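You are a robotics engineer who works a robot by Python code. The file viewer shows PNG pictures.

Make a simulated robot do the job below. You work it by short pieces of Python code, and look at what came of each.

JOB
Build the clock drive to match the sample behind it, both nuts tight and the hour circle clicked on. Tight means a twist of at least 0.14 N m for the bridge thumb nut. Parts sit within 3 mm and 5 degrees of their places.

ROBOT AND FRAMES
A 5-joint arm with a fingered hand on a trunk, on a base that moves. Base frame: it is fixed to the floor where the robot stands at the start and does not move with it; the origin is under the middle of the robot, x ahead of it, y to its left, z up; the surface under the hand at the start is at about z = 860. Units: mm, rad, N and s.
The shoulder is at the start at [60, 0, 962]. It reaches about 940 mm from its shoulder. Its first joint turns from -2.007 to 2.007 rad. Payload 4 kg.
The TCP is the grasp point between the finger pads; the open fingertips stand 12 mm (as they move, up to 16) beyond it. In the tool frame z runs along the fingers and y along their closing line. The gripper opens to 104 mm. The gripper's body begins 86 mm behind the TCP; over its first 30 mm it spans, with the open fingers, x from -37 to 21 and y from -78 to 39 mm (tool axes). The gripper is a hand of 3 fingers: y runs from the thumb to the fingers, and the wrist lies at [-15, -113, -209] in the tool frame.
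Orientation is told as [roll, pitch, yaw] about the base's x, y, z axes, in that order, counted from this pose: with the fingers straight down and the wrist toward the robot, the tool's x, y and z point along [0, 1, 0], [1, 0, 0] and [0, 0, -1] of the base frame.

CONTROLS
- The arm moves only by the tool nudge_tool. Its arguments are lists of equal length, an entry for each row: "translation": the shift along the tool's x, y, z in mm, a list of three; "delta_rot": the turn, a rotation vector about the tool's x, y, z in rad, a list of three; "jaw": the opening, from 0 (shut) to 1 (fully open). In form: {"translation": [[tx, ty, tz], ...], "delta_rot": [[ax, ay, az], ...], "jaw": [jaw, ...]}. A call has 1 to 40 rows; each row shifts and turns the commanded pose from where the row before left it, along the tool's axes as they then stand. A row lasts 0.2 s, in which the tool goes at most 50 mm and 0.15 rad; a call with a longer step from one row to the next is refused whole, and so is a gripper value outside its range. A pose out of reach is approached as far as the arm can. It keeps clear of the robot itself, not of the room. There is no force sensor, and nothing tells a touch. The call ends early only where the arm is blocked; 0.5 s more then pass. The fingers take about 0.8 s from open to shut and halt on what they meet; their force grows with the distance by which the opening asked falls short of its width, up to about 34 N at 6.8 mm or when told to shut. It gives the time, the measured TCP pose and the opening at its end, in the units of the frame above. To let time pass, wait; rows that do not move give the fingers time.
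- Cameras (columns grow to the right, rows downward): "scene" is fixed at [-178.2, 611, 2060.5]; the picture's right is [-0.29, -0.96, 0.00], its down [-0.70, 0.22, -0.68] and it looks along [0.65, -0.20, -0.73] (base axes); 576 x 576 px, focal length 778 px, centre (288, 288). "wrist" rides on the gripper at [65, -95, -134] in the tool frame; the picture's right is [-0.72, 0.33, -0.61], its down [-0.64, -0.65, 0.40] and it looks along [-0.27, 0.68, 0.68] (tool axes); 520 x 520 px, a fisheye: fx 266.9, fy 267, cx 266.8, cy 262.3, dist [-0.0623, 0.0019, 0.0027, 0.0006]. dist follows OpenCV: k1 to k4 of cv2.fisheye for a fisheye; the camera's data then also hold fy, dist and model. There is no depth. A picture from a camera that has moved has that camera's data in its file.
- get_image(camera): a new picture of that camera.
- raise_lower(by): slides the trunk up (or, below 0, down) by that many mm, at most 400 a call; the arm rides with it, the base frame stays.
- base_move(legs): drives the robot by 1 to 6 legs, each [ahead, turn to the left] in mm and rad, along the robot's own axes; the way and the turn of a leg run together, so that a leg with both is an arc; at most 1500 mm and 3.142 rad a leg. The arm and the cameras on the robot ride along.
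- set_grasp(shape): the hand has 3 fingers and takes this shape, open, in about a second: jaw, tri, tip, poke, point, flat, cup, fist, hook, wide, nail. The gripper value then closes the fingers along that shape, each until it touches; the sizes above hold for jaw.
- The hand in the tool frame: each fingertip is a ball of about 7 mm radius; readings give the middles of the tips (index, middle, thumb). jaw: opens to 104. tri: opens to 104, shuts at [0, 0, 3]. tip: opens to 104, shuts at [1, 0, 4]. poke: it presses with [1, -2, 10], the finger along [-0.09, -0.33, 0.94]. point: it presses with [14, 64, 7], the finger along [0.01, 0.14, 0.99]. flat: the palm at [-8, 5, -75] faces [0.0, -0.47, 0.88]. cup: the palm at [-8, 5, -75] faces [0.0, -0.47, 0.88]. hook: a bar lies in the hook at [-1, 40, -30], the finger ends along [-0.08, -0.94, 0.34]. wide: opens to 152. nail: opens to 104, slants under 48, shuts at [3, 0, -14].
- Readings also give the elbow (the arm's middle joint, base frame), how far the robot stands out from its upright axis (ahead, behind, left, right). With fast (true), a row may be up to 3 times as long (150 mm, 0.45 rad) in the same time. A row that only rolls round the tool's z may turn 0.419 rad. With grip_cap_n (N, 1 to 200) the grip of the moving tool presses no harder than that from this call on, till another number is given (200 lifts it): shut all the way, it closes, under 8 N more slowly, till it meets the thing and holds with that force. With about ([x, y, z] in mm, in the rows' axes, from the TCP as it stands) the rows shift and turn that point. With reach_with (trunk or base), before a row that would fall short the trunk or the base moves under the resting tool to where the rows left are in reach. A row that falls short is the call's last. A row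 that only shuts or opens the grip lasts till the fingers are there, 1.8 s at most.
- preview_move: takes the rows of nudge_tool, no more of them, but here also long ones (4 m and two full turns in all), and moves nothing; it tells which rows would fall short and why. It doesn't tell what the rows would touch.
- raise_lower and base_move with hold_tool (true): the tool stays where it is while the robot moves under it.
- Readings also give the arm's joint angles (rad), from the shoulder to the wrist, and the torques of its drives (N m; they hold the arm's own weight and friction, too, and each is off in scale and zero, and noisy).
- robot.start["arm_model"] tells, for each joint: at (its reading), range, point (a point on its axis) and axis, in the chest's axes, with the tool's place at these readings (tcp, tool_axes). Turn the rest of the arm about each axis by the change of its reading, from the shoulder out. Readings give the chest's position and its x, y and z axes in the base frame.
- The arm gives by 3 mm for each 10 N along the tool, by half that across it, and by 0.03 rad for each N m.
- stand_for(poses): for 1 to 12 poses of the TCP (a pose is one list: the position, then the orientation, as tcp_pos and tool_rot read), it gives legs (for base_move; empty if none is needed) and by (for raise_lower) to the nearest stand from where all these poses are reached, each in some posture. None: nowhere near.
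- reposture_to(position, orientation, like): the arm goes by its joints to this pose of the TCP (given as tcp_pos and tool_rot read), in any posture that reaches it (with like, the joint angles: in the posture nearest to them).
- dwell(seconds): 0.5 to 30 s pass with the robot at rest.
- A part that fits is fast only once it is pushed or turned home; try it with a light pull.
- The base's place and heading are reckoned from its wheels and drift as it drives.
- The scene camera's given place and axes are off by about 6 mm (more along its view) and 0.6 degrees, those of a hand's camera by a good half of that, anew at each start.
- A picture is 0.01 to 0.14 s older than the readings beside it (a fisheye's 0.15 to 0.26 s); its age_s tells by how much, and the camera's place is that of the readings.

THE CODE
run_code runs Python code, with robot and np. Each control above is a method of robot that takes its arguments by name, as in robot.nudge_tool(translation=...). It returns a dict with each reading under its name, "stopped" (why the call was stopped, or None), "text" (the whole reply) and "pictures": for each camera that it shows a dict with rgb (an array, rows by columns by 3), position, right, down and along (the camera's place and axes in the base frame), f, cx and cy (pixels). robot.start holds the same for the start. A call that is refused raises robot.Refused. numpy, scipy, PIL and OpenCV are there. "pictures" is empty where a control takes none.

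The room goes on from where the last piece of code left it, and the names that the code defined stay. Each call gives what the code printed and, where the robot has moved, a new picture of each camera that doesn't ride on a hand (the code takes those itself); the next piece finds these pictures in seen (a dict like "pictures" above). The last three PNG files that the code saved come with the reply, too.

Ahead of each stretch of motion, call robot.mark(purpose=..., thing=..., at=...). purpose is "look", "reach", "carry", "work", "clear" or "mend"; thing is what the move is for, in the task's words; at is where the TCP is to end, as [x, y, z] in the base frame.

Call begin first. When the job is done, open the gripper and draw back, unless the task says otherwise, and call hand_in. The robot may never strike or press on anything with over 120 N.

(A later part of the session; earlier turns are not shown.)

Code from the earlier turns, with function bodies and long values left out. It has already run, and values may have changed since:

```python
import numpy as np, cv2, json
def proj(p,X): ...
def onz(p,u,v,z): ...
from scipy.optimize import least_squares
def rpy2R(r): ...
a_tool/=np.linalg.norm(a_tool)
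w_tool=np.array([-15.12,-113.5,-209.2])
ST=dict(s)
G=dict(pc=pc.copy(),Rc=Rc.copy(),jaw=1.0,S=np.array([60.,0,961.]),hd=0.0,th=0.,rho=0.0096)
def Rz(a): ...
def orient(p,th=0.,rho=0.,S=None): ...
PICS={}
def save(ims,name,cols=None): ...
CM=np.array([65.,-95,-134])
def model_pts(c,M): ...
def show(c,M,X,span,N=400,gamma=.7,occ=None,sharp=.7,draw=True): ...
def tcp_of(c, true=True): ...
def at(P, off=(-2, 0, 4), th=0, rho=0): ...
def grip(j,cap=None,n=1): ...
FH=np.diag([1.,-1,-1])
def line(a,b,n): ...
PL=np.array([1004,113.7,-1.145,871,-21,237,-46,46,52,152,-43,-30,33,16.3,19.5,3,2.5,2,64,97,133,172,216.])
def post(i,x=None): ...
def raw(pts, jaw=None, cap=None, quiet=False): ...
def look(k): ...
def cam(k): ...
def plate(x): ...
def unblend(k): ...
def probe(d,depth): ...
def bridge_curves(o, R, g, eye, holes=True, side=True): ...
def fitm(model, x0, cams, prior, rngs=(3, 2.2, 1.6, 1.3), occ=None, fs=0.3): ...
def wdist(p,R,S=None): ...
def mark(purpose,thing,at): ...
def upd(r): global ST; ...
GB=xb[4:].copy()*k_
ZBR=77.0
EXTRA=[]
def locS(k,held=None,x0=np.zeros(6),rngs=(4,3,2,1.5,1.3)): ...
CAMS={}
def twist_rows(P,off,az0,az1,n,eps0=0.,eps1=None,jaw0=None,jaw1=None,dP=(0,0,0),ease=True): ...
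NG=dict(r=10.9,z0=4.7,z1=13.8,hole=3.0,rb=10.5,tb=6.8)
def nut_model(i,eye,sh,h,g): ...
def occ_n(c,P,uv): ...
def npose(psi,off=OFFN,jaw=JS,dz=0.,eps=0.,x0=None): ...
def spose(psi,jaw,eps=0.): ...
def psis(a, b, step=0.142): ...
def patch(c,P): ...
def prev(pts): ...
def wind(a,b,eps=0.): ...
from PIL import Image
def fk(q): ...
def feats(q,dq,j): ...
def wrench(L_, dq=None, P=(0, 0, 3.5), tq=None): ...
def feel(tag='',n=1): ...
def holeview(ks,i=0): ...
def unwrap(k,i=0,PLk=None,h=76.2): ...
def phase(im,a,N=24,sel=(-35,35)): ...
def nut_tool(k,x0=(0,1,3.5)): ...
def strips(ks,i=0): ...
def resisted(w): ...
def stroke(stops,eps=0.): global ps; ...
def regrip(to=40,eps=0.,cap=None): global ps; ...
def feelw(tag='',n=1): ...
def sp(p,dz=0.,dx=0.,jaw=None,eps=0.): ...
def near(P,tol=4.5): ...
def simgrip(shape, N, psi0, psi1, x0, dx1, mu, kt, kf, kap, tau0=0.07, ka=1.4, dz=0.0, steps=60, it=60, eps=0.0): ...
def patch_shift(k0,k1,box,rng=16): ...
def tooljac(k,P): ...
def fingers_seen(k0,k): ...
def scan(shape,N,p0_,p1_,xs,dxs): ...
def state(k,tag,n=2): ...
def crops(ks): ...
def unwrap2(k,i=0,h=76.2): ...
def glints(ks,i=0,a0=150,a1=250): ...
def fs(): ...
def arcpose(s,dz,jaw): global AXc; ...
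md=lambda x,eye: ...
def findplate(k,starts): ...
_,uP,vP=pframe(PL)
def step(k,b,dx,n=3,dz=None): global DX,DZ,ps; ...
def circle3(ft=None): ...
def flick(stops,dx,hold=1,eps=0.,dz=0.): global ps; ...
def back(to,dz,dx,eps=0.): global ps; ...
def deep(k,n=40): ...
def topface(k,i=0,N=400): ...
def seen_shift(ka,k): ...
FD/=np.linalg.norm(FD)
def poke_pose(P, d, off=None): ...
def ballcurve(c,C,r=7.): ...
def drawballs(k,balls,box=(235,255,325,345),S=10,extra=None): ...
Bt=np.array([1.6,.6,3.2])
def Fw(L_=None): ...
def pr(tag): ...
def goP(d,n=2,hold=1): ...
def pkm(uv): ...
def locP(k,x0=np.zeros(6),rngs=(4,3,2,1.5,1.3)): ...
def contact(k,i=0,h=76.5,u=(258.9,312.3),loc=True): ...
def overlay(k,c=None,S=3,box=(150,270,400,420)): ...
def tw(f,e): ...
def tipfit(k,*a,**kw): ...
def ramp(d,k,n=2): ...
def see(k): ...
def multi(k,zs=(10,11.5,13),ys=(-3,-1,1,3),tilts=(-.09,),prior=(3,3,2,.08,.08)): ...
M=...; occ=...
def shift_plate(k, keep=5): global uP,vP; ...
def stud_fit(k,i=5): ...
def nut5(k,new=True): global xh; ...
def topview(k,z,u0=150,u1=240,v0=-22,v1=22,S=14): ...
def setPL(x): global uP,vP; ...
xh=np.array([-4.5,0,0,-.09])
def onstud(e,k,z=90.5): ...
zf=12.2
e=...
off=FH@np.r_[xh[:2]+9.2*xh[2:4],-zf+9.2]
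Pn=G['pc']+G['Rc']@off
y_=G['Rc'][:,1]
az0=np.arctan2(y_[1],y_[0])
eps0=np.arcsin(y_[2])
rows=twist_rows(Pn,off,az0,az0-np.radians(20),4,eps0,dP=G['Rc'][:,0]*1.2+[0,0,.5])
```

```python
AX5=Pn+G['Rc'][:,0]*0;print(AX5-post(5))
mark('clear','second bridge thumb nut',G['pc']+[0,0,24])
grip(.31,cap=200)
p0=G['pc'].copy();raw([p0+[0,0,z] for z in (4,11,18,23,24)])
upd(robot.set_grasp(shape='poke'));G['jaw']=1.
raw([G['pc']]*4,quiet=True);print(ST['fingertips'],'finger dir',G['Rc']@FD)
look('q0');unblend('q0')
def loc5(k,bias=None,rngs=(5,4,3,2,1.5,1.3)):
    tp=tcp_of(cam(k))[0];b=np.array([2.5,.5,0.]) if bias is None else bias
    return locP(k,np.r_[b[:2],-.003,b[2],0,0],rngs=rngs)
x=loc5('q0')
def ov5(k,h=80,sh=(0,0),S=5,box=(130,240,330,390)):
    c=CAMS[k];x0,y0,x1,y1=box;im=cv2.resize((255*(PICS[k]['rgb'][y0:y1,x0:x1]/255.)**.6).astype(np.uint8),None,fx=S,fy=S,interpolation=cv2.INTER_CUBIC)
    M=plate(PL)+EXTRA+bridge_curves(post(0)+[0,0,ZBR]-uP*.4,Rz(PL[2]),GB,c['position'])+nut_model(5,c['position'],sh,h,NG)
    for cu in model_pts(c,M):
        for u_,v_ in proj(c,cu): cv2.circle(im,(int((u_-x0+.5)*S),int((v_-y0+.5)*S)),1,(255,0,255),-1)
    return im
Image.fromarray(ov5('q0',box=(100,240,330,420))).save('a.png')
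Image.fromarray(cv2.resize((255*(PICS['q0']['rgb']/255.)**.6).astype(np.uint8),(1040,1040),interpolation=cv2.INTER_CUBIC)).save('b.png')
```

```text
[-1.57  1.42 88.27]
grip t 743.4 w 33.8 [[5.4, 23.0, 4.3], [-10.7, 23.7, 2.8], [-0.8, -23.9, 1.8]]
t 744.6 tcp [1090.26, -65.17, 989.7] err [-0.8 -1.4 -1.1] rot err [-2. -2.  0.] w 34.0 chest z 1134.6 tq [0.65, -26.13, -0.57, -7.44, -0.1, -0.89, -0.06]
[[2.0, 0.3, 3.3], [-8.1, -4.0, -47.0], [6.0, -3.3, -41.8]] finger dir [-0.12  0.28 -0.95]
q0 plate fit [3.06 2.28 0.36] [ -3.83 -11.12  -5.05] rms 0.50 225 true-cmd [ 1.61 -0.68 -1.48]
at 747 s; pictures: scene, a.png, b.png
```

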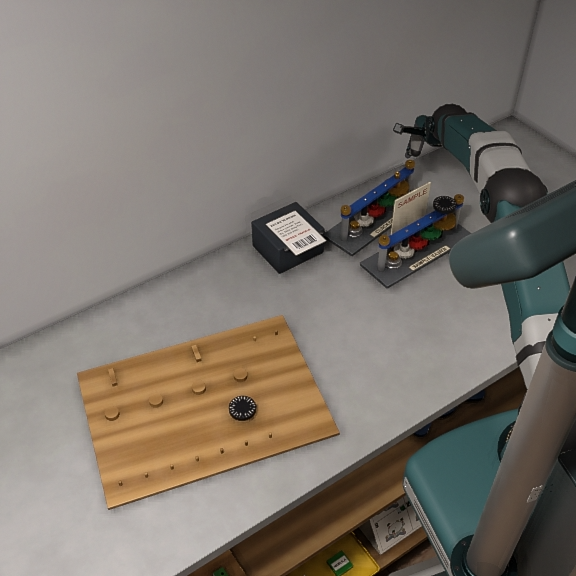

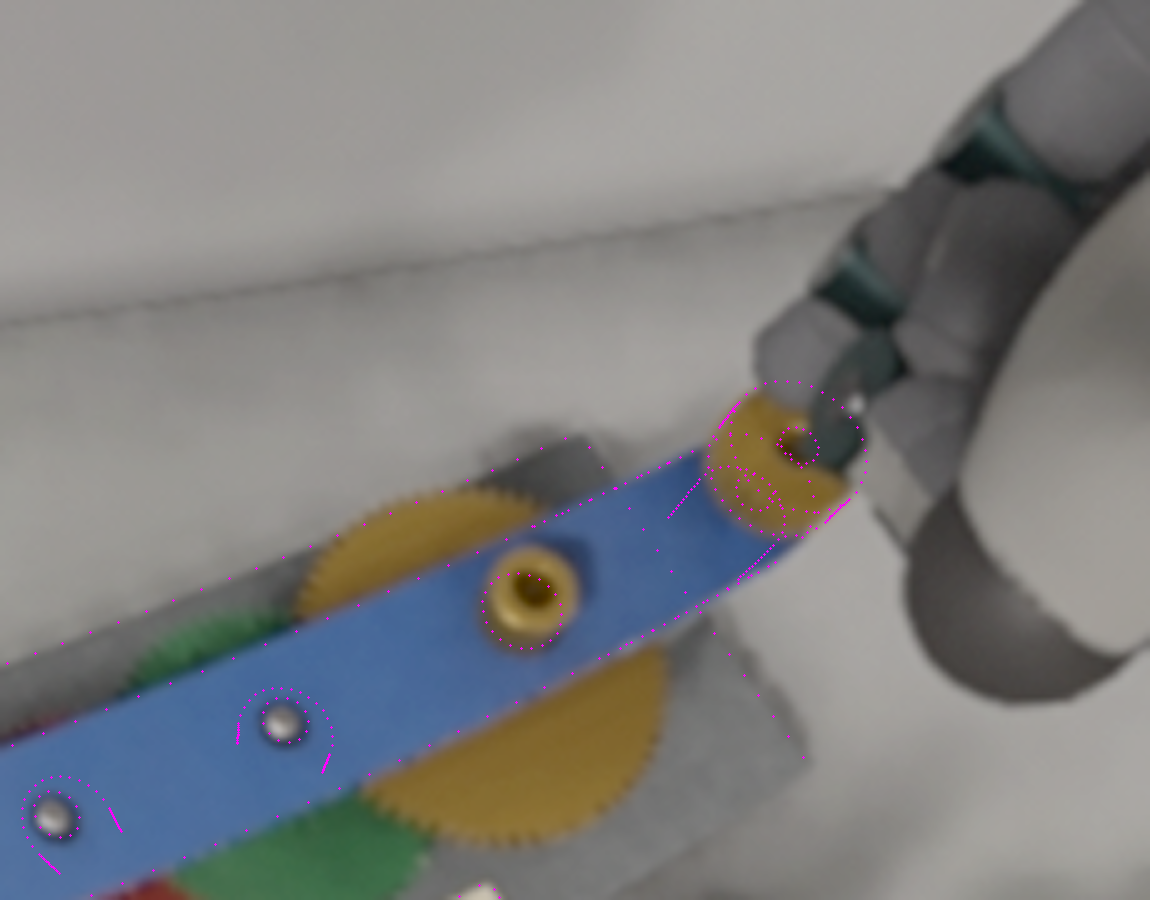

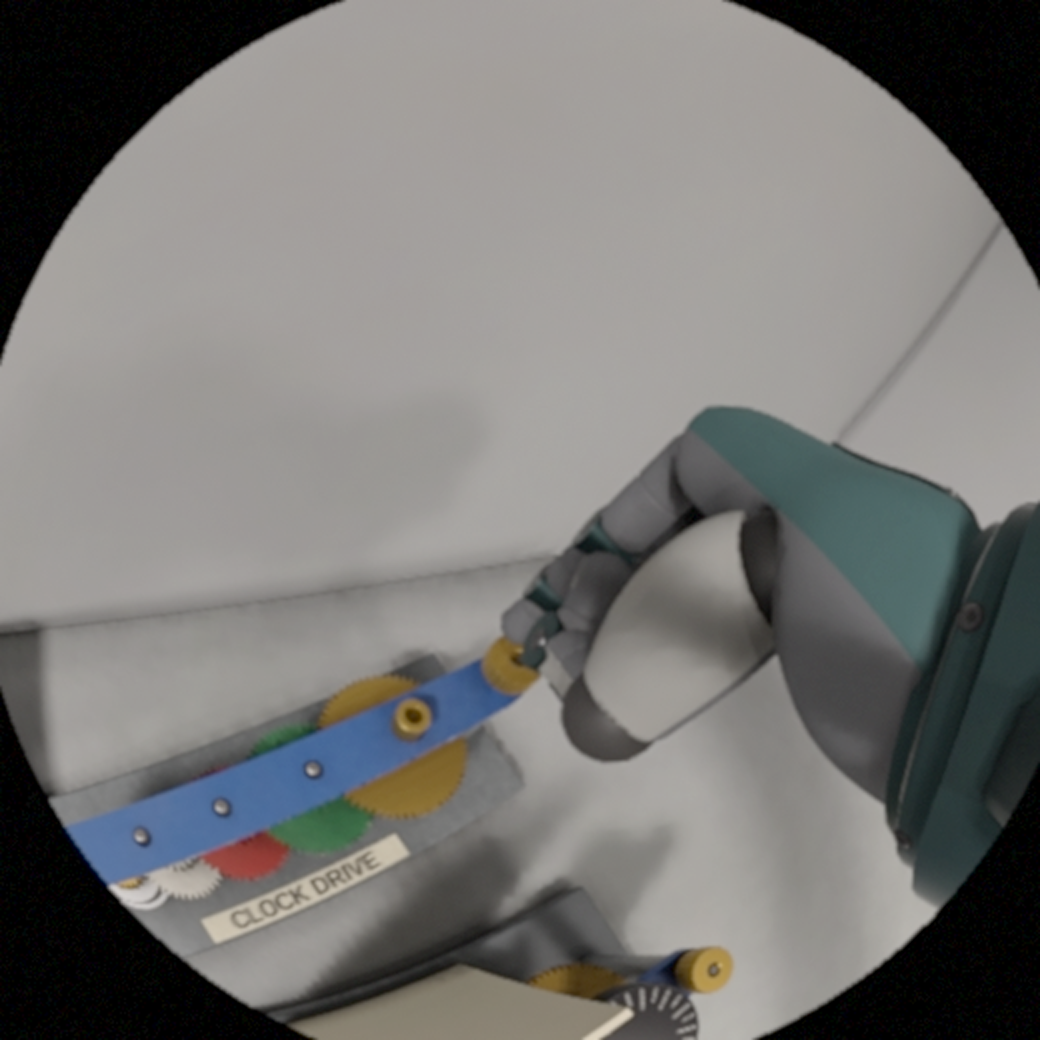

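```python
AC=post(5)+[-1.5,1.9,0];AC[2]=PL[3]+80+13.8+1.3+5.7;RC=G['Rc'].copy()
def cp(phi,r=7.5,dz=0.):
    B=AC+[r*np.cos(np.radians(phi)),r*np.sin(np.radians(phi)),dz];return at(B,Bt,G['th'],G['rho'])
EB=np.eye(3)
def pr(tag=''):
    f,m=Fw();B=np.array(ST['tcp_pos'])+rpy2R(ST['tool_rot'])@Bt-post(5)
    print(tag,'t %.1f'%ST['time_s'],'ball by reading',B.round(1),'F',f.round(1),'tip',ST['fingertips'][0]);return f
mark('reach','second bridge thumb nut',cp(210))
a=G['pc'].copy();b=cp(210);print(b-a)
raw([a+(b-a)*[.45,.45,.3],a+(b-a)*[.85,.85,.62],a+(b-a)*[1,1,.87],b,cp(210,dz=-2.5),cp(210,dz=-5),cp(210,dz=-5),cp(210,dz=-5),cp(210,dz=-5)],quiet=True);pr('touch')
def tipfit(k,*a,**kw):
    s,sc=patch_shift('p1',k,(256,298,269,312),7);return np.r_[np.array([259.3,311.7])+s,8.9]
def nut5fit(k,h0,sh=(0,.6),prior=(.5,.5,3)):
    c=CAMS[k];x,sd,rms,n=fitm(lambda x,eye:nut_model(5,eye,x[:2],x[2],NG),[*sh,h0],[c],list(prior),occ=lambda c,P,uv:pkm(uv),rngs=(3,2,1.5,1.3));print(k,'nut',x,sd,'rms %.2f'%rms,n);return x
def see5(k,h0):
    look(k);unblend(k);loc5(k);x=nut5fit(k,h0);c=CAMS[k];N=post(5)+[x[0],x[1],x[2]+13.8];t=tipfit(k);B=np.array(onz(c,t[0],t[1],N[2]+5.6)).ravel();e=B-N
    print('   contact r %.1f phi %.0f'%(np.hypot(*e[:2]),np.degrees(np.arctan2(e[1],e[0]))%360),'tip px',t[:2])
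    x0,y0=205,265;S=7;im=cv2.resize((255*(PICS[k]['rgb'][y0:y0+100,x0:x0+100]/255.)**.6).astype(np.uint8),None,fx=S,fy=S,interpolation=cv2.INTER_CUBIC)
    a=np.linspace(0,2*np.pi,50);D=lambda q,col:[cv2.circle(im,(int((u_-x0+.5)*S),int((v_-y0+.5)*S)),1,col,-1) for u_,v_ in q]
    D(np.c_[t[0]+t[2]*np.cos(a),t[1]+t[2]*np.sin(a)],(255,0,0));D(proj(c,N+10.8*np.c_[np.cos(a),np.sin(a),0*a]),(0,0,255));D(proj(c,np.r_[B[:2],N[2]]+.5*np.c_[np.cos(a),np.sin(a),0*a]),(0,255,0))
    return e,x,im
nut5fit('q0',80)
e,x,im=see5('q1',80);save([im],'a.png')
```

```text
[ -8.72 -11.03 -13.69]
touch t 749.1 ball by reading [-10.4  -2.8 101.2] F [2.9 0.3 8.4] tip [2.0, 0.3, 3.3]
q0 nut [-0.02  0.3  79.14] [0.23 0.3  0.65] rms 0.36 73
q1 plate fit [3.81 2.15 0.54] [ -4.75 -10.37  -4.75] rms 0.49 227 true-cmd [ 1.13 -0.5   6.54]
q1 nut [-0.04  0.2  79.48] [0.21 0.21 0.41] rms 0.42 79
   contact r 7.6 phi 220 tip px [259.55 313.95]
at 749 s; pictures: scene, a.png
```

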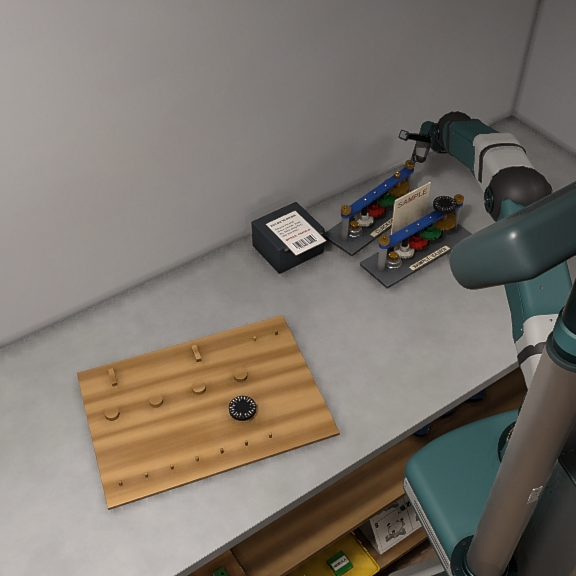

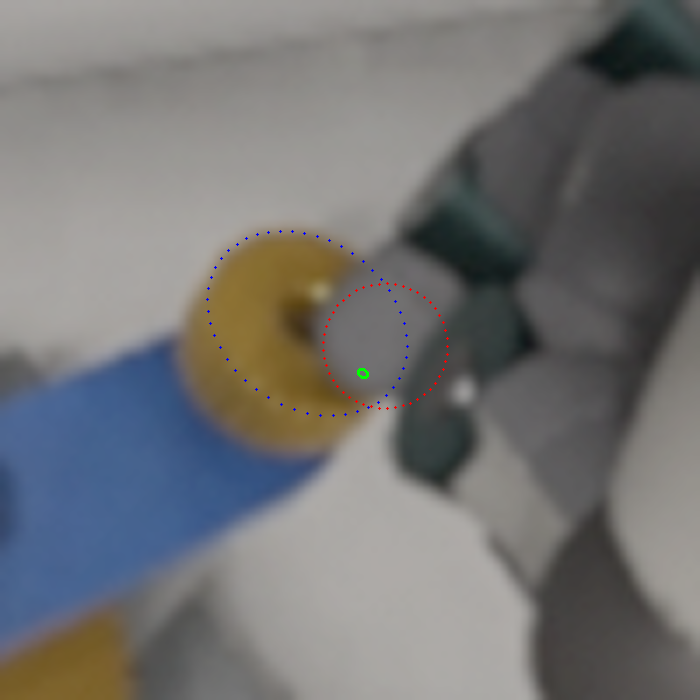

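```python
def tipfit(k,*a,**kw):
    s,sc=patch_shift('p2',k,(263,290,277,303),7);p=np.array([259.3,311.7])+s*1.25
    f=PICS[k]['f32'].astype(np.float32);ch=cv2.GaussianBlur((f[...,0]-f[...,2])/(f.sum(2)+10),(0,0),.5);E=[]
    for a in np.radians(np.linspace(60,280,30)):
        t=np.linspace(5.5,12.5,29);U=p[0]+t*np.cos(a);V=p[1]+t*np.sin(a);q=cv2.remap(ch,U[None].astype(np.float32),V[None].astype(np.float32),cv2.INTER_LINEAR)[0]
        if q[-4:].mean()>.25 and q[:3].mean()<.1:
            j=np.argmax(q>(q[-4:].mean()+q[:3].mean())/2);E.append([U[j],V[j]])
    if len(E)>3:
        E=np.array(E);p=least_squares(lambda x:np.r_[np.hypot(*(E-x).T)-RTIP,(x-p)*.7],p,loss='soft_l1',f_scale=.4).x
    return np.r_[p,8.9]
RTIP=9.0
print([tipfit(k)[:2].round(1) for k in ('p2','p5','p11','p13','p16','p18','p19','q1')])
AC[:2]+=[-1.3,.4]
def circle(a0,a1,dz0,dz1,r=7.7,step=30,hold=3):
    n=int(round((a0-a1)/step))+1;w=np.ones(n);w[0]=w[-1]=.5;s=np.cumsum(w)/w.sum()
    rows=[cp(a0+(a1-a0)*x,r,dz0+(dz1-dz0)*x) for x in s];raw(rows+[rows[-1]]*hold,quiet=True)
mark('work','second bridge thumb nut',cp(215))
circle(215,215-360,-5,-6);pr('one turn')
e,x,im2=see5('q2',79);save([im,im2],'a.png')
```

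```text
[array([258.4, 312.4]), array([260.1, 309.2]), array([261.2, 305.9]), array([258.2, 312.3]), array([259.6, 310.2]), array([260.5, 308.1]), array([261.2, 307.4]), array([258.3, 312. ])]
one turn t 752.8 ball by reading [ -7.4   1.  100. ] F [12.3  4.7  7.9] tip [2.9, -1.0, 2.4]
q2 plate fit [ 4.44  4.22 -0.5 ] [ -3.16 -16.57   3.34] rms 0.51 219 true-cmd [6.27 4.16 5.89]
q2 nut [ 0.    0.61 79.91] [0.21 0.26 0.53] rms 0.43 67
   contact r 2.0 phi 287 tip px [261.49 309.51]
at 753 s; pictures: scene, a.png
```

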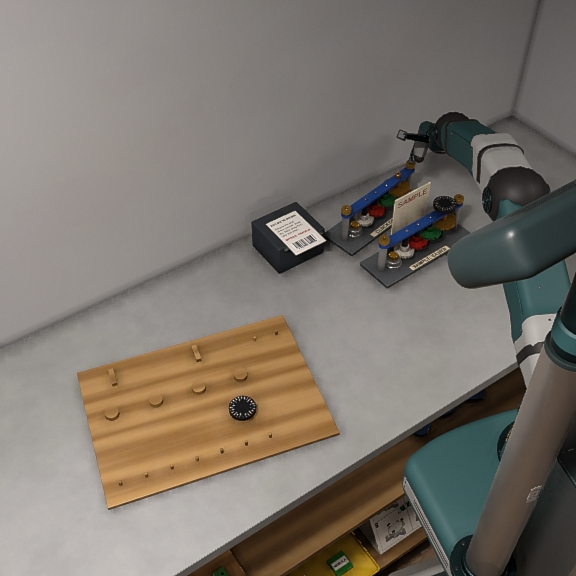

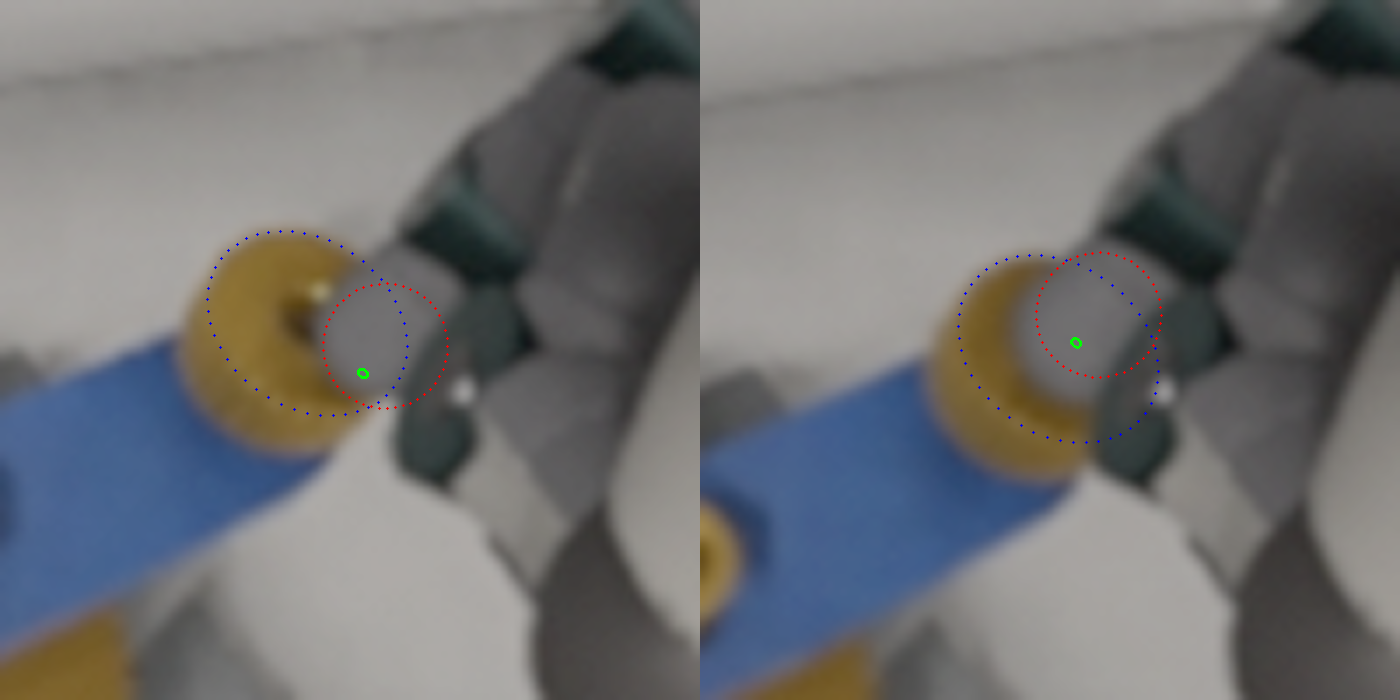

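```python
mark('mend','second bridge thumb nut',cp(0,0,16))
raw([cp(215,4.5,-5.5),cp(215,2,-4),cp(215,.5,-1),cp(215,0,4),cp(215,0,11),cp(215,0,15),cp(215,0,16)]+[cp(215,0,16)]*3,quiet=True);pr('off')
look('q3');unblend('q3');loc5('q3');x=nut5fit('q3',79.3)
Image.fromarray(ov5('q3',x[2],x[:2],box=(100,240,330,420))).save('a.png')
```

```text
off t 755.5 ball by reading [ -4.2   3.  114.9] F [-0.1  0.   0.1] tip [2.3, -1.4, 3.1]
q3 plate fit [ 3.7   2.4  -0.45] [ -3.27 -10.9   -4.13] rms 0.49 228 true-cmd [ 1.21  1.   -0.4 ]
q3 nut [ 0.11  0.5  79.36] [0.22 0.26 0.56] rms 0.39 91
at 755 s; pictures: scene, a.png
```

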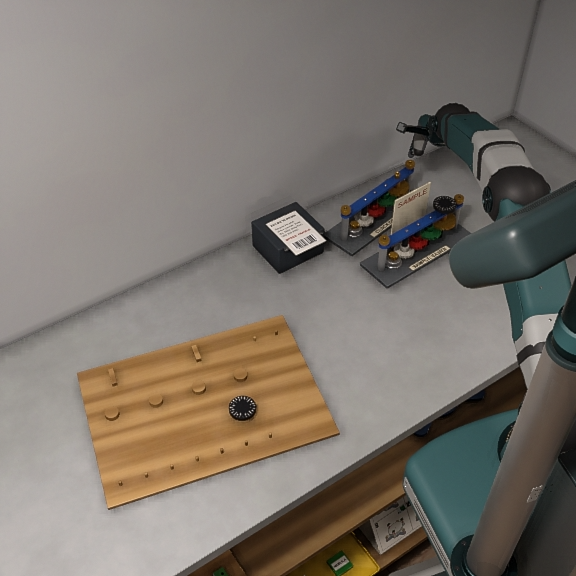

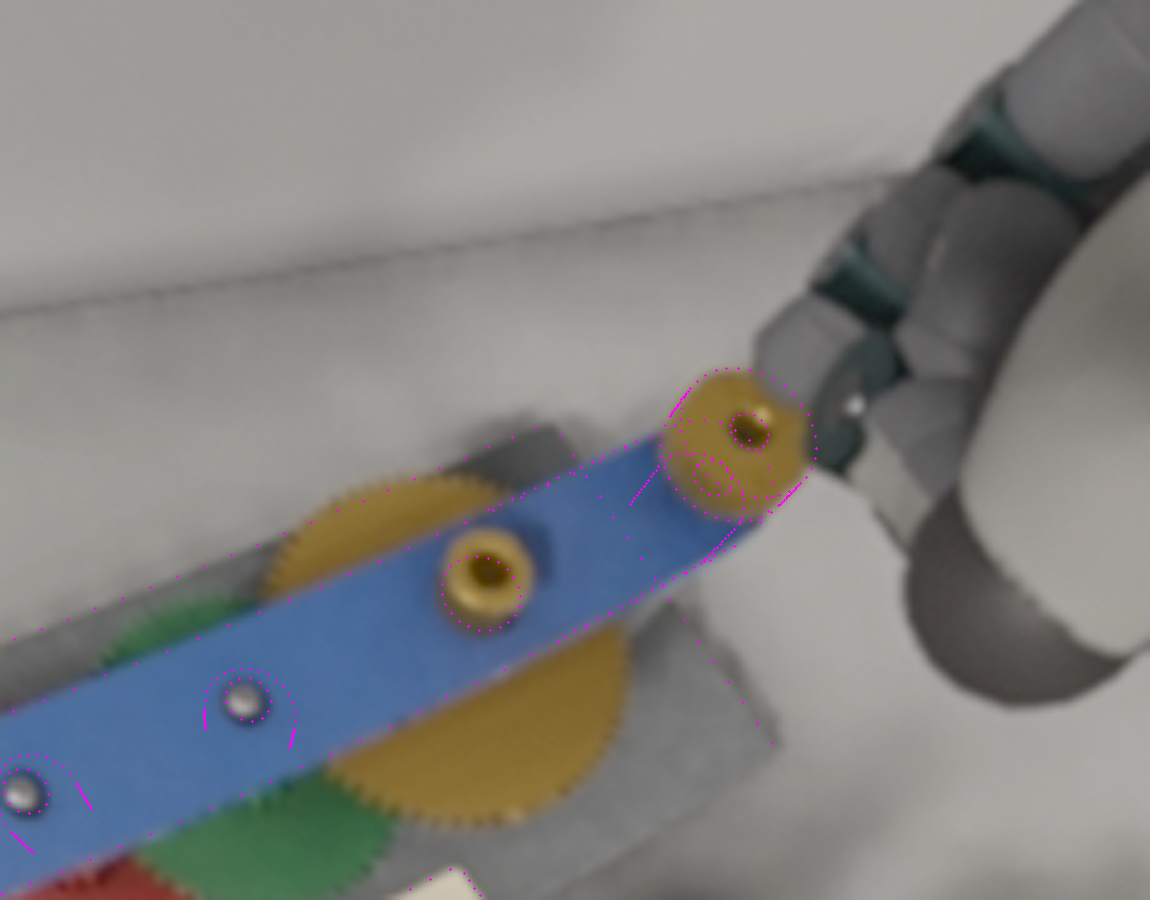

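```python
SA,SB=np.array([929,41.]),np.array([963,-53.])
def dsign(P):
    P=np.atleast_2d(P);d=SB-SA;t=np.clip((P[:,:2]-SA)@d/(d@d),0,1);h=np.linalg.norm(P[:,:2]-SA-t[:,None]*d,axis=1);return np.hypot(h,np.maximum(P[:,2]-1012,0))
AXc=post(5)+[-1.3,1.2,79.3+9.2+.8];AZ0=np.arctan2(*(AXc[:2]-G['S'][:2])[::-1])-.019;OFFN=np.array([.2,.8,3.5]);JO,JC=.30,.10
box=np.array([[x,y,z] for x in np.linspace(-37,21,5) for y in np.linspace(-78,39,6) for z in (-86,-116)])
axis=np.array([w_tool+a_tool*s for s in np.linspace(0,110,12)])
for eps in (.03,.08):
  for p_ in (-50,-45,-40,-30,-15,0,15,25,30,35,40,45):
    r=npose(p_,OFFN,0,eps=eps);p=np.array(r[:3]);R=orient(p,r[3],r[4]);cm=p+R@CM
    print(eps,p_,'th %.2f'%r[3],'wdist %.0f'%wdist(p,R),'cam',cm.round(0),'cam-sign %.0f'%dsign(cm)[0],'body-sign %.0f'%dsign(p+box@R.T).min(),'wrist axis-sign %.0f'%dsign(p+axis@R.T).min(),'body low z %.0f'%(p+box@R.T)[:,2].min(),'wall %.0f'%(1115-((p+box@R.T)[:,:2]@[.956,.293]).max()))
# where the sign's top corners are in the last picture
c=CAMS['q3'];im=cv2.resize((255*(PICS['q3']['rgb']/255.)**.6).astype(np.uint8),(1040,1040),interpolation=cv2.INTER_CUBIC)
for u_,v_ in proj(c,line(np.r_[SA,1012],np.r_[SB,1012],20)): cv2.circle(im,(int(2*u_),int(2*v_)),3,(255,0,255),-1)
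Image.fromarray(im[700:]).save('a.png')
s=seen['scene']['rgb'];Image.fromarray(cv2.resize(s[80:300,320:540],(1100,1100),interpolation=cv2.INTER_CUBIC)).save('b.png')
```

```text
0.03 -50 th 0.53 wdist 592 cam [ 967.  -27. 1086.] cam-sign 75 body-sign 6 wrist axis-sign 31 body low z 974 wall 149
0.03 -45 th 0.37 wdist 609 cam [ 988.  -20. 1102.] cam-sign 96 body-sign 9 wrist axis-sign 44 body low z 995 wall 130
0.03 -40 th 0.27 wdist 625 cam [1001.  -15. 1108.] cam-sign 108 body-sign 15 wrist axis-sign 59 body low z 1008 wall 114
0.03 -30 th 0.14 wdist 652 cam [1014.   -6. 1112.] cam-sign 119 body-sign 32 wrist axis-sign 80 body low z 1026 wall 89
0.03 -15 th 0.06 wdist 678 cam [1016.    5. 1108.] cam-sign 118 body-sign 53 wrist axis-sign 99 body low z 1041 wall 65
0.03 0 th 0.03 wdist 688 cam [1004.   11. 1098.] cam-sign 105 body-sign 61 wrist axis-sign 108 body low z 1050 wall 51
0.03 15 th 0.05 wdist 686 cam [ 984.   12. 1082.] cam-sign 82 body-sign 56 wrist axis-sign 107 body low z 1044 wall 49
0.03 25 th 0.10 wdist 675 cam [ 968.    8. 1067.] cam-sign 61 body-sign 46 wrist axis-sign 101 body low z 1038 wall 55
0.03 30 th 0.14 wdist 667 cam [ 958.    6. 1058.] cam-sign 48 body-sign 40 wrist axis-sign 96 body low z 1033 wall 58
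0.03 35 th 0.19 wdist 656 cam [ 949.    2. 1046.] cam-sign 35 body-sign 33 wrist axis-sign 89 body low z 1027 wall 59
0.03 40 th 0.25 wdist 643 cam [ 939.   -3. 1031.] cam-sign 20 body-sign 25 wrist axis-sign 79 body low z 1020 wall 63
0.03 45 th 0.34 wdist 626 cam [ 929.   -9. 1012.] cam-sign 17 body-sign 18 wrist axis-sign 66 body low z 1010 wall 70
0.08 -50 th 0.59 wdist 589 cam [ 959.  -25. 1077.] cam-sign 65 body-sign 6 wrist axis-sign 31 body low z 966 wall 153
0.08 -45 th 0.43 wdist 602 cam [ 979.  -18. 1094.] cam-sign 86 body-sign 7 wrist axis-sign 38 body low z 987 wall 134
0.08 -40 th 0.33 wdist 617 cam [ 992.  -13. 1102.] cam-sign 99 body-sign 13 wrist axis-sign 52 body low z 1001 wall 119
0.08 -30 th 0.20 wdist 642 cam [1006.   -4. 1107.] cam-sign 111 body-sign 27 wrist axis-sign 74 body low z 1020 wall 94
0.08 -15 th 0.11 wdist 667 cam [1008.    6. 1103.] cam-sign 111 body-sign 47 wrist axis-sign 93 body low z 1036 wall 69
0.08 0 th 0.08 wdist 678 cam [ 997.   12. 1093.] cam-sign 97 body-sign 55 wrist axis-sign 101 body low z 1046 wall 56
0.08 15 th 0.11 wdist 675 cam [ 978.   13. 1076.] cam-sign 74 body-sign 51 wrist axis-sign 101 body low z 1040 wall 54
0.08 25 th 0.16 wdist 664 cam [ 962.    9. 1060.] cam-sign 52 body-sign 40 wrist axis-sign 94 body low z 1033 wall 59
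0.08 30 th 0.20 wdist 656 cam [ 954.    6. 1050.] cam-sign 39 body-sign 34 wrist axis-sign 89 body low z 1028 wall 63
0.08 35 th 0.25 wdist 646 cam [ 944.    3. 1037.] cam-sign 25 body-sign 27 wrist axis-sign 82 body low z 1021 wall 65
0.08 40 th 0.32 wdist 633 cam [ 935.   -2. 1022.] cam-sign 13 body-sign 20 wrist axis-sign 72 body low z 1013 wall 69
0.08 45 th 0.41 wdist 617 cam [ 927.   -8. 1001.] cam-sign 19 body-sign 13 wrist axis-sign 58 body low z 1002 wall 75
at 755 s; pictures: a.png, b.png
```

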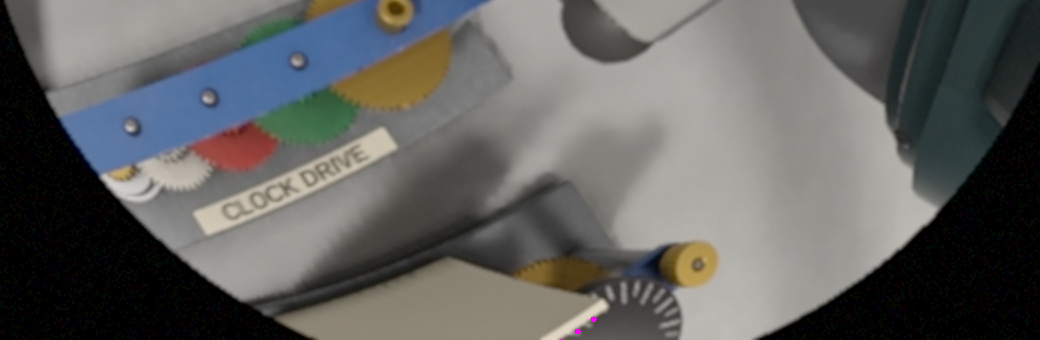

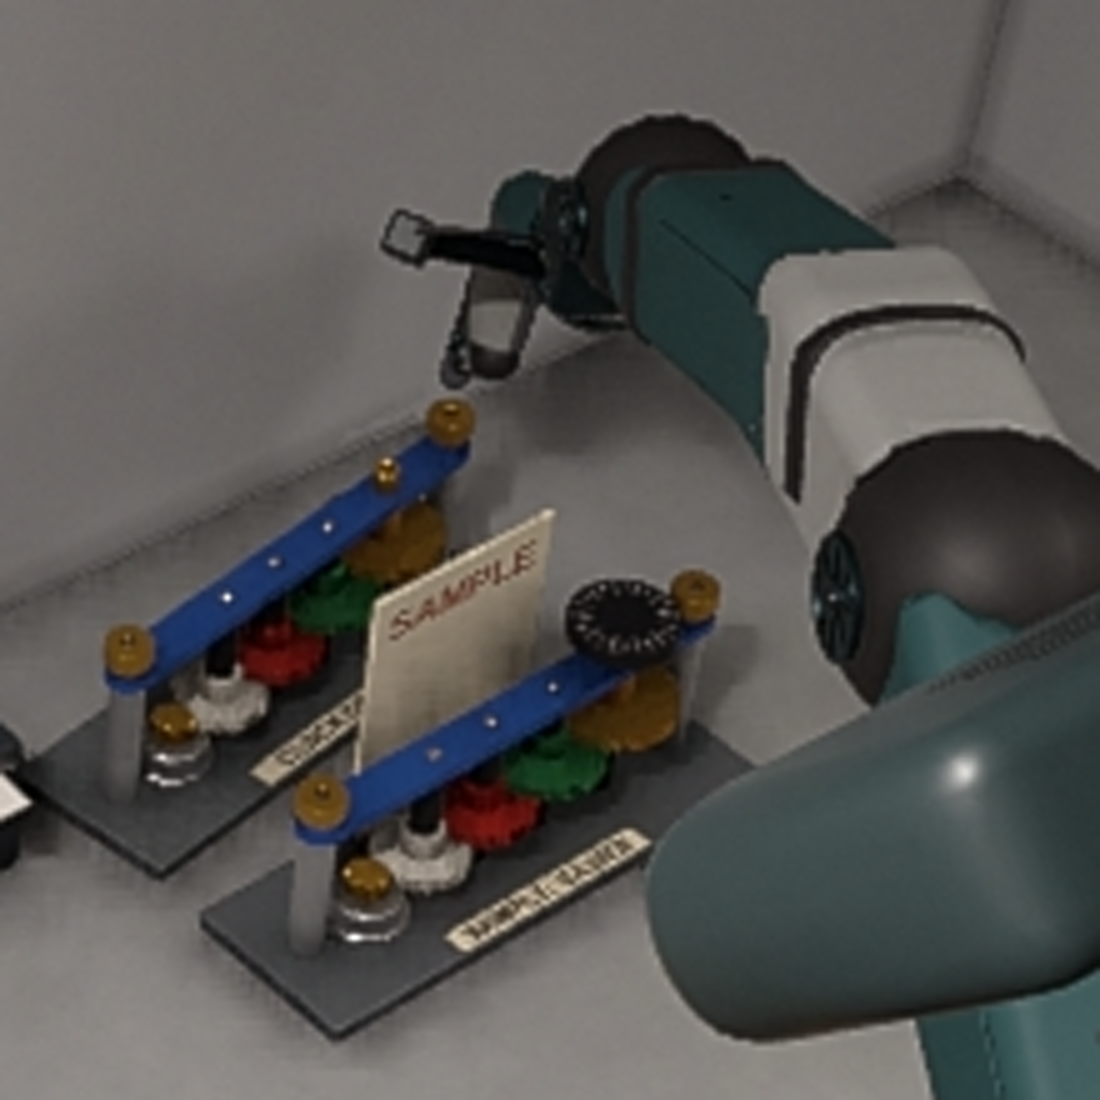

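```python
EP=.06;ps=29
tg=spose(ps,JO,EP);mark('reach','second bridge thumb nut',tg[:3])
upd(robot.set_grasp(shape='tip'));G['jaw']=1.
def lifted(p_,dz,j): r=spose(p_,j,EP);r[2]+=dz;return r
print(np.round([*G['pc'],G['th'],G['rho']],2),np.round(lifted(-20,28,1),2))
rows=[lifted(p_,dz,j) for p_,dz,j in ((-13,27,.85),(-5,25,.65),(3,22,.5),(10,18,.4),(17,13,.35),(23,8,.33),(27,4,.31),(29,1,.3),(29,0,.3),(29,0,.3),(29,0,.3),(29,0,.3))]
raw(rows);feel('open')
look('q4');unblend('q4')
def locT(k):
    tp=tcp_of(cam(k))[0];return locS(k,x0=np.array([3,1.5,-.003,0,0,0]),rngs=(5,4,3,2,1.5,1.3))
def nutT(k,h0):
    c=CAMS[k];x,sd,rms,n=fitm(lambda x,eye:nut_model(5,eye,x[:2],x[2],NG),[0,.5,h0],[c],[.5,.5,3],occ=occ_n,rngs=(3,2,1.5,1.3))
    tp,tR=tcp_of(c);e=tR.T@(post(5)+[x[0],x[1],x[2]+9.2]-tp);print(k,'nut',x,sd,'rms %.2f'%rms,n,'middle in tool',e)
    return x,e,show(c,nut_model(5,c['position'],x[:2],x[2],NG),post(5)+[0,0,85],60,600,occ=occ_n,gamma=.7)
c,M,occ=locT('q4');x,e,im=nutT('q4',79.3);save([show(c,M,post(5)-uP*30+[0,0,70],200,600,occ=occ),im],'a.png')
Image.fromarray(cv2.resize((255*(PICS['q4']['rgb']/255.)**.6).astype(np.uint8),(1040,1040),interpolation=cv2.INTER_CUBIC)).save('b.png')
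```

```text
[1087.54  -70.68  993.15    0.14    0.42] [1089.54  -70.58  994.36    0.11    0.42    1.  ]
Traceback (most recent call last):
  File "code360", line 7, in <module>
    raw(rows);feel('open')
    ~~~^^^^^^
  File "code43", line 7, in raw
    r=upd(robot.nudge_tool(translation=T,delta_rot=D,jaw=[float(x[5]) for x in P],**kw))
          ~~~~~~~~~~~~~~~~^^^^^^^^^^^^^^^^^^^^^^^^^^^^^^^^^^^^^^^^^^^^^^^^^^^^^^^^^^^^^
Refused: row 1 steps farther than a row can; nothing moved
at 756 s; pictures: scene
```

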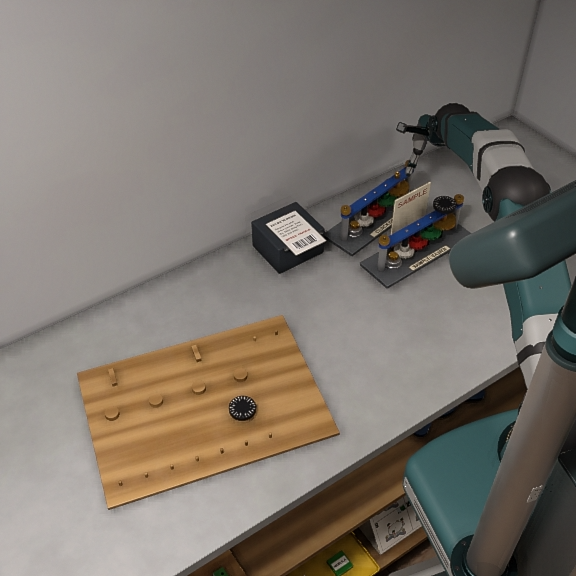

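```python
P_=psis(-20,29,.135);s=np.linspace(0,1,len(P_)+1)[1:]
rows=[lifted(p_,27*(1-(3*x**2-2*x**3)),.3+.7*(1-x)**2) for p_,x in zip(P_,s)];rows+=[rows[-1]]*3;print(np.round(rows,2))
raw(rows);feel('open')
look('q4');unblend('q4')
def locT(k):
    return locS(k,x0=np.array([3,1.5,-.003,0,0,0]),rngs=(5,4,3,2,1.5,1.3))
def nutT(k,h0):
    c=CAMS[k];x,sd,rms,n=fitm(lambda x,eye:nut_model(5,eye,x[:2],x[2],NG),[0,.5,h0],[c],[.5,.5,3],occ=occ_n,rngs=(3,2,1.5,1.3))
    tp,tR=tcp_of(c);e=tR.T@(post(5)+[x[0],x[1],x[2]+9.2]-tp);print(k,'nut',x,sd,'rms %.2f'%rms,n,'middle in tool',e)
    return x,e,show(c,nut_model(5,c['position'],x[:2],x[2],NG),post(5)+[0,0,85],60,600,occ=occ_n,gamma=.7)
c,M,occ=locT('q4');x,e,im=nutT('q4',79.3);save([show(c,M,post(5)-uP*30+[0,0,70],200,600,occ=occ),im],'a.png')
Image.fromarray(cv2.resize((255*(PICS['q4']['rgb']/255.)**.6).astype(np.uint8),(1040,1040),interpolation=cv2.INTER_CUBIC)).save('b.png')
```

```text
[[1089.67  -70.5   992.5     0.09    0.33    0.85]
 [1089.81  -70.36  990.09    0.07    0.21    0.72]
 [1089.92  -70.21  986.54    0.06    0.09    0.61]
 [1089.98  -70.04  982.3     0.06   -0.04    0.52]
 [1089.99  -69.86  977.82    0.07   -0.16    0.44]
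 [1089.96  -69.68  973.53    0.08   -0.29    0.38]
 [1089.88  -69.49  969.89    0.1    -0.41    0.33]
 [1089.75  -69.31  967.33    0.14   -0.53    0.31]
 [1089.64  -69.19  966.32    0.17   -0.61    0.3 ]
 [1089.64  -69.19  966.32    0.17   -0.61    0.3 ]
 [1089.64  -69.19  966.32    0.17   -0.61    0.3 ]
 [1089.64  -69.19  966.32    0.17   -0.61    0.3 ]]
t 759.0 tcp [1087.5, -69.4, 965.1] err [-2.1 -0.2 -1.2] rot err [ 1. -1. -2.] w 33.0 chest z 1134.7 tq [0.79, -26.44, -0.34, -7.36, -0.09, -0.87, -0.01]
open t 759.0 F [0.  0.3 0.4] M 0.008 index [0.6, 22.5, 4.1] thumb [-0.5, -24.3, 2.5] w 33.0
q4 plate fit [ 3.89 -0.28  1.08] [ -3.54 -12.12   9.25] rms 0.47 241 true-cmd [ 0.87 -1.63 -0.59]
q4 nut [-0.61  1.53 81.  ] [0.18 0.18 0.16] rms 0.44 116 middle in tool [1.34 1.38 1.35]
at 759 s; pictures: scene, a.png, b.png
```

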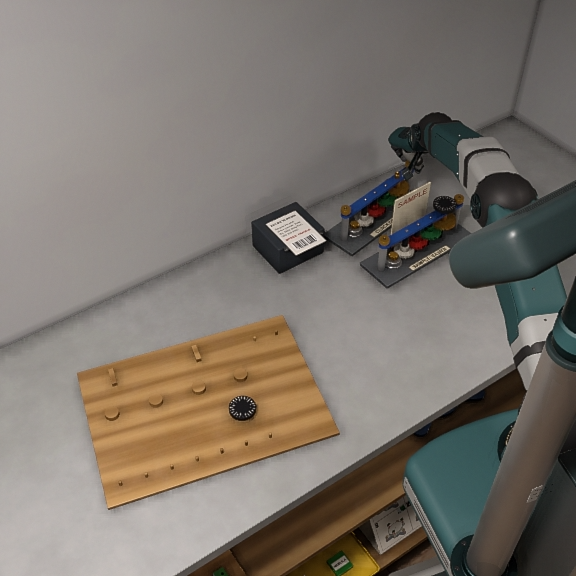

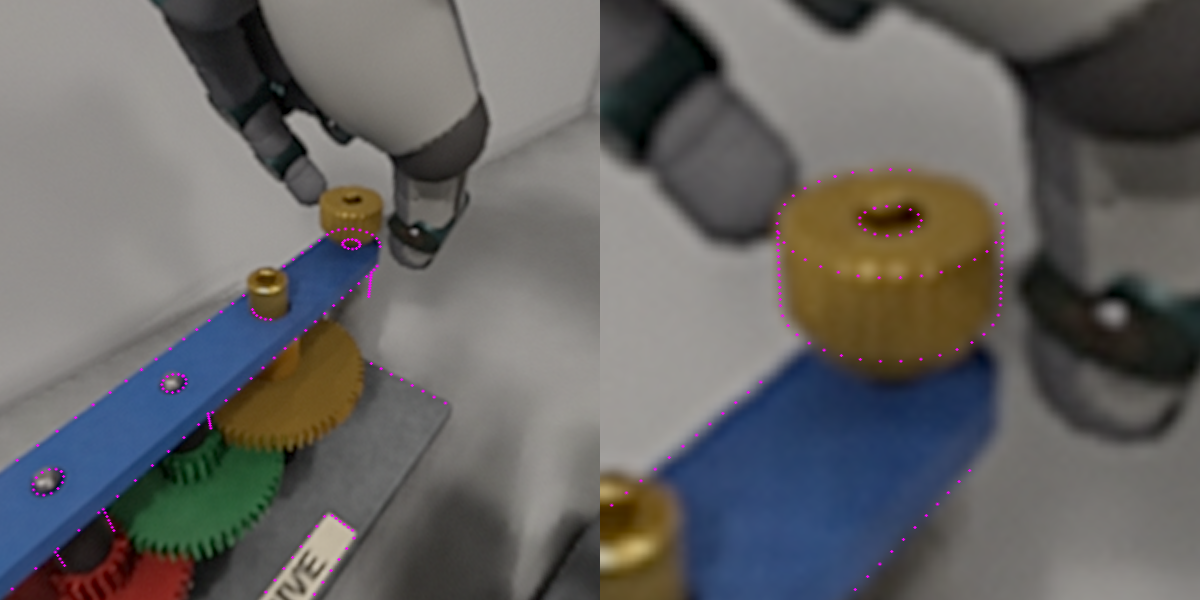

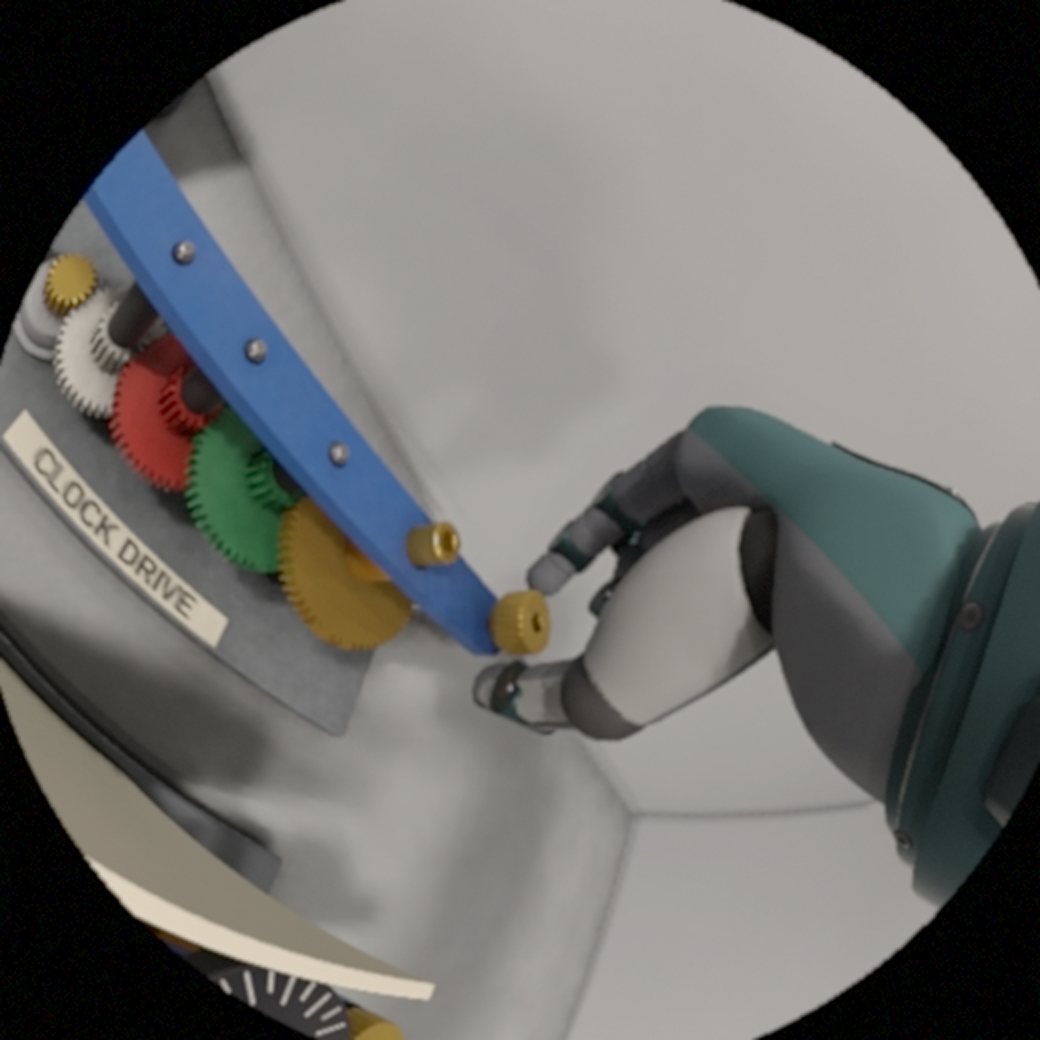

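```python
AXc=AXc+[-.3,.8,.7]
mark('work','second bridge thumb nut',spose(-31,JC,EP)[:3])
raw([spose(29,JO-.04,EP)],quiet=True)
grip(JC,cap=10);w=feel('gripped')
if not resisted(w):
    r=stroke([0,-31],EP);print(r)
look('q5');Image.fromarray(cv2.resize((255*(PICS['q5']['rgb']/255.)**.6).astype(np.uint8),(1040,1040),interpolation=cv2.INTER_CUBIC)).save('b.png')
```

```text
grip t 761.0 w 20.6 [[0.7, 15.9, 3.6], [-8.9, -4.0, -52.7], [0.0, -16.0, 1.7]]
gripped t 761.0 F [-0.6  0.2  0.3] M -0.027 index [0.7, 15.9, 3.6] thumb [0.0, -16.0, 1.7] w 20.6
psi 0 t 762.7 F [-1.7 -0.3 -0.3] M 0.016 index [0.4, 16.0, 3.4] thumb [0.1, -16.7, 2.9] w 19.1
psi -31 t 764.3 F [-2.7  0.2  0.7] M 0.055 index [-0.2, 15.0, 4.2] thumb [-0.2, -16.1, 2.4] w 18.6
False
at 764 s; pictures: scene, b.png
```

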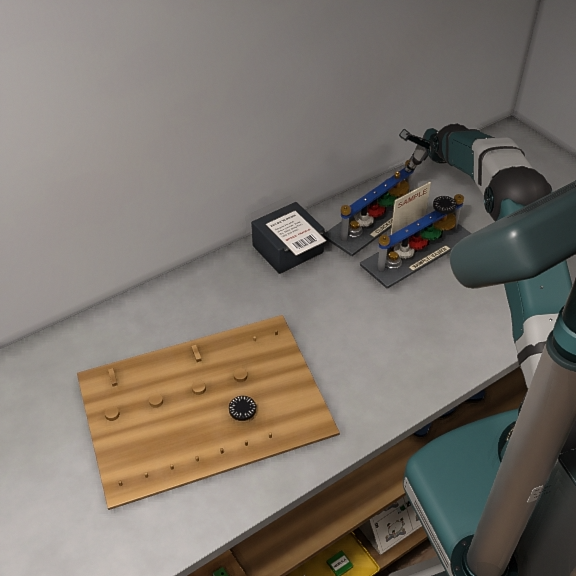

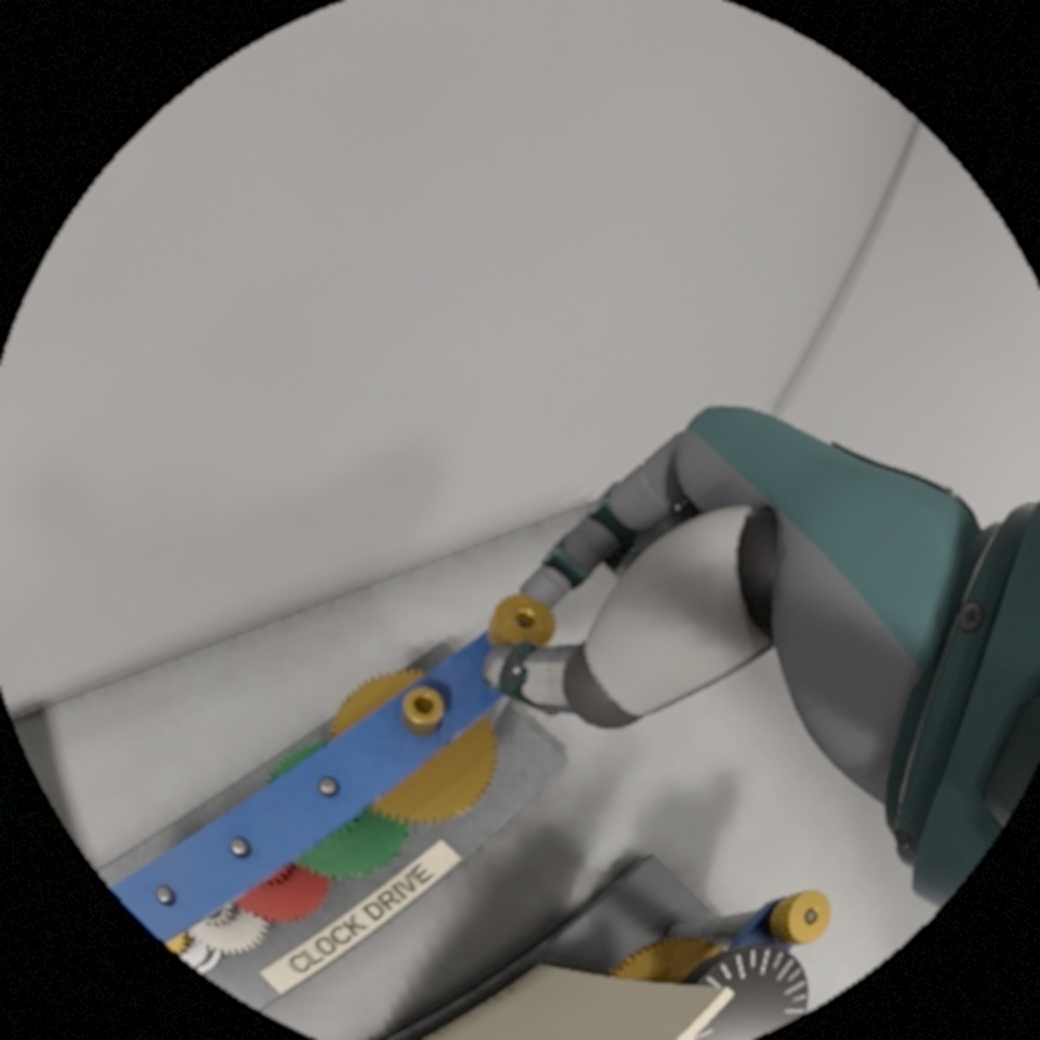

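```python
AXc=AXc+[0,-.5,0];NS=1
def strokes(n,first_gripped=False,stops=(-31,)):
    global AXc,ps,NS
    for i in range(n):
        if not (first_gripped and i==0):
            wind(ps,29,EP);ps=29
        grip(JC)
        r=stroke(list(stops),EP);NS+=1;AXc=AXc-[0,0,.15]
        if r: print('resisted');return True
def measure_open(k,h0):
    global ps
    wind(ps,29,EP);ps=29;raw([G['pc']]*2,quiet=True);look(k);unblend(k);c,M,occ=locT(k);return nutT(k,h0)
strokes(4)
x,e,im2=measure_open('q6',80.3);save([im,im2],'a.png')
```

```text
grip t 768.2 w 19.4 [[0.3, 15.2, 4.9], [-9.5, -2.9, -52.0], [0.2, -17.2, 1.9]]
psi -31 t 770.9 F [-1.6  0.7  1. ] M -0.027 index [1.2, 14.5, 2.8] thumb [0.2, -15.7, 2.9] w 20.3
grip t 774.6 w 22.2 [[0.5, 16.7, 2.6], [-8.4, -3.7, -53.1], [-0.8, -16.3, 2.5]]
psi -31 t 777.3 F [-1.2 -0.6  1.2] M -0.029 index [-0.6, 14.9, 3.5] thumb [-0.1, -15.6, 3.7] w 17.2
grip t 781.3 w 17.1 [[1.3, 16.1, 4.3], [-8.8, -3.7, -52.4], [0.2, -16.2, 2.3]]
psi -31 t 783.9 F [-2.9 -0.6 -0.2] M 0.071 index [0.2, 15.4, 2.6] thumb [-1.1, -17.0, 3.4] w 19.1
grip t 788.1 w 19.3 [[0.8, 14.2, 4.4], [-9.0, -1.9, -52.5], [0.4, -16.9, 3.4]]
psi -31 t 790.9 F [-1.7  0.3  1.8] M -0.037 index [1.2, 14.8, 4.5] thumb [0.4, -16.9, 3.4] w 18.4
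q6 plate fit [ 4.59 -0.25  0.62] [-2.45 -9.31 12.33] rms 0.44 228 true-cmd [ 2.55 -0.97 -0.02]
q6 nut [-0.86  1.92 79.99] [0.23 0.26 0.22] rms 0.48 96 middle in tool [ 1.99 -0.45  2.8 ]
at 794 s; pictures: scene, a.png
```

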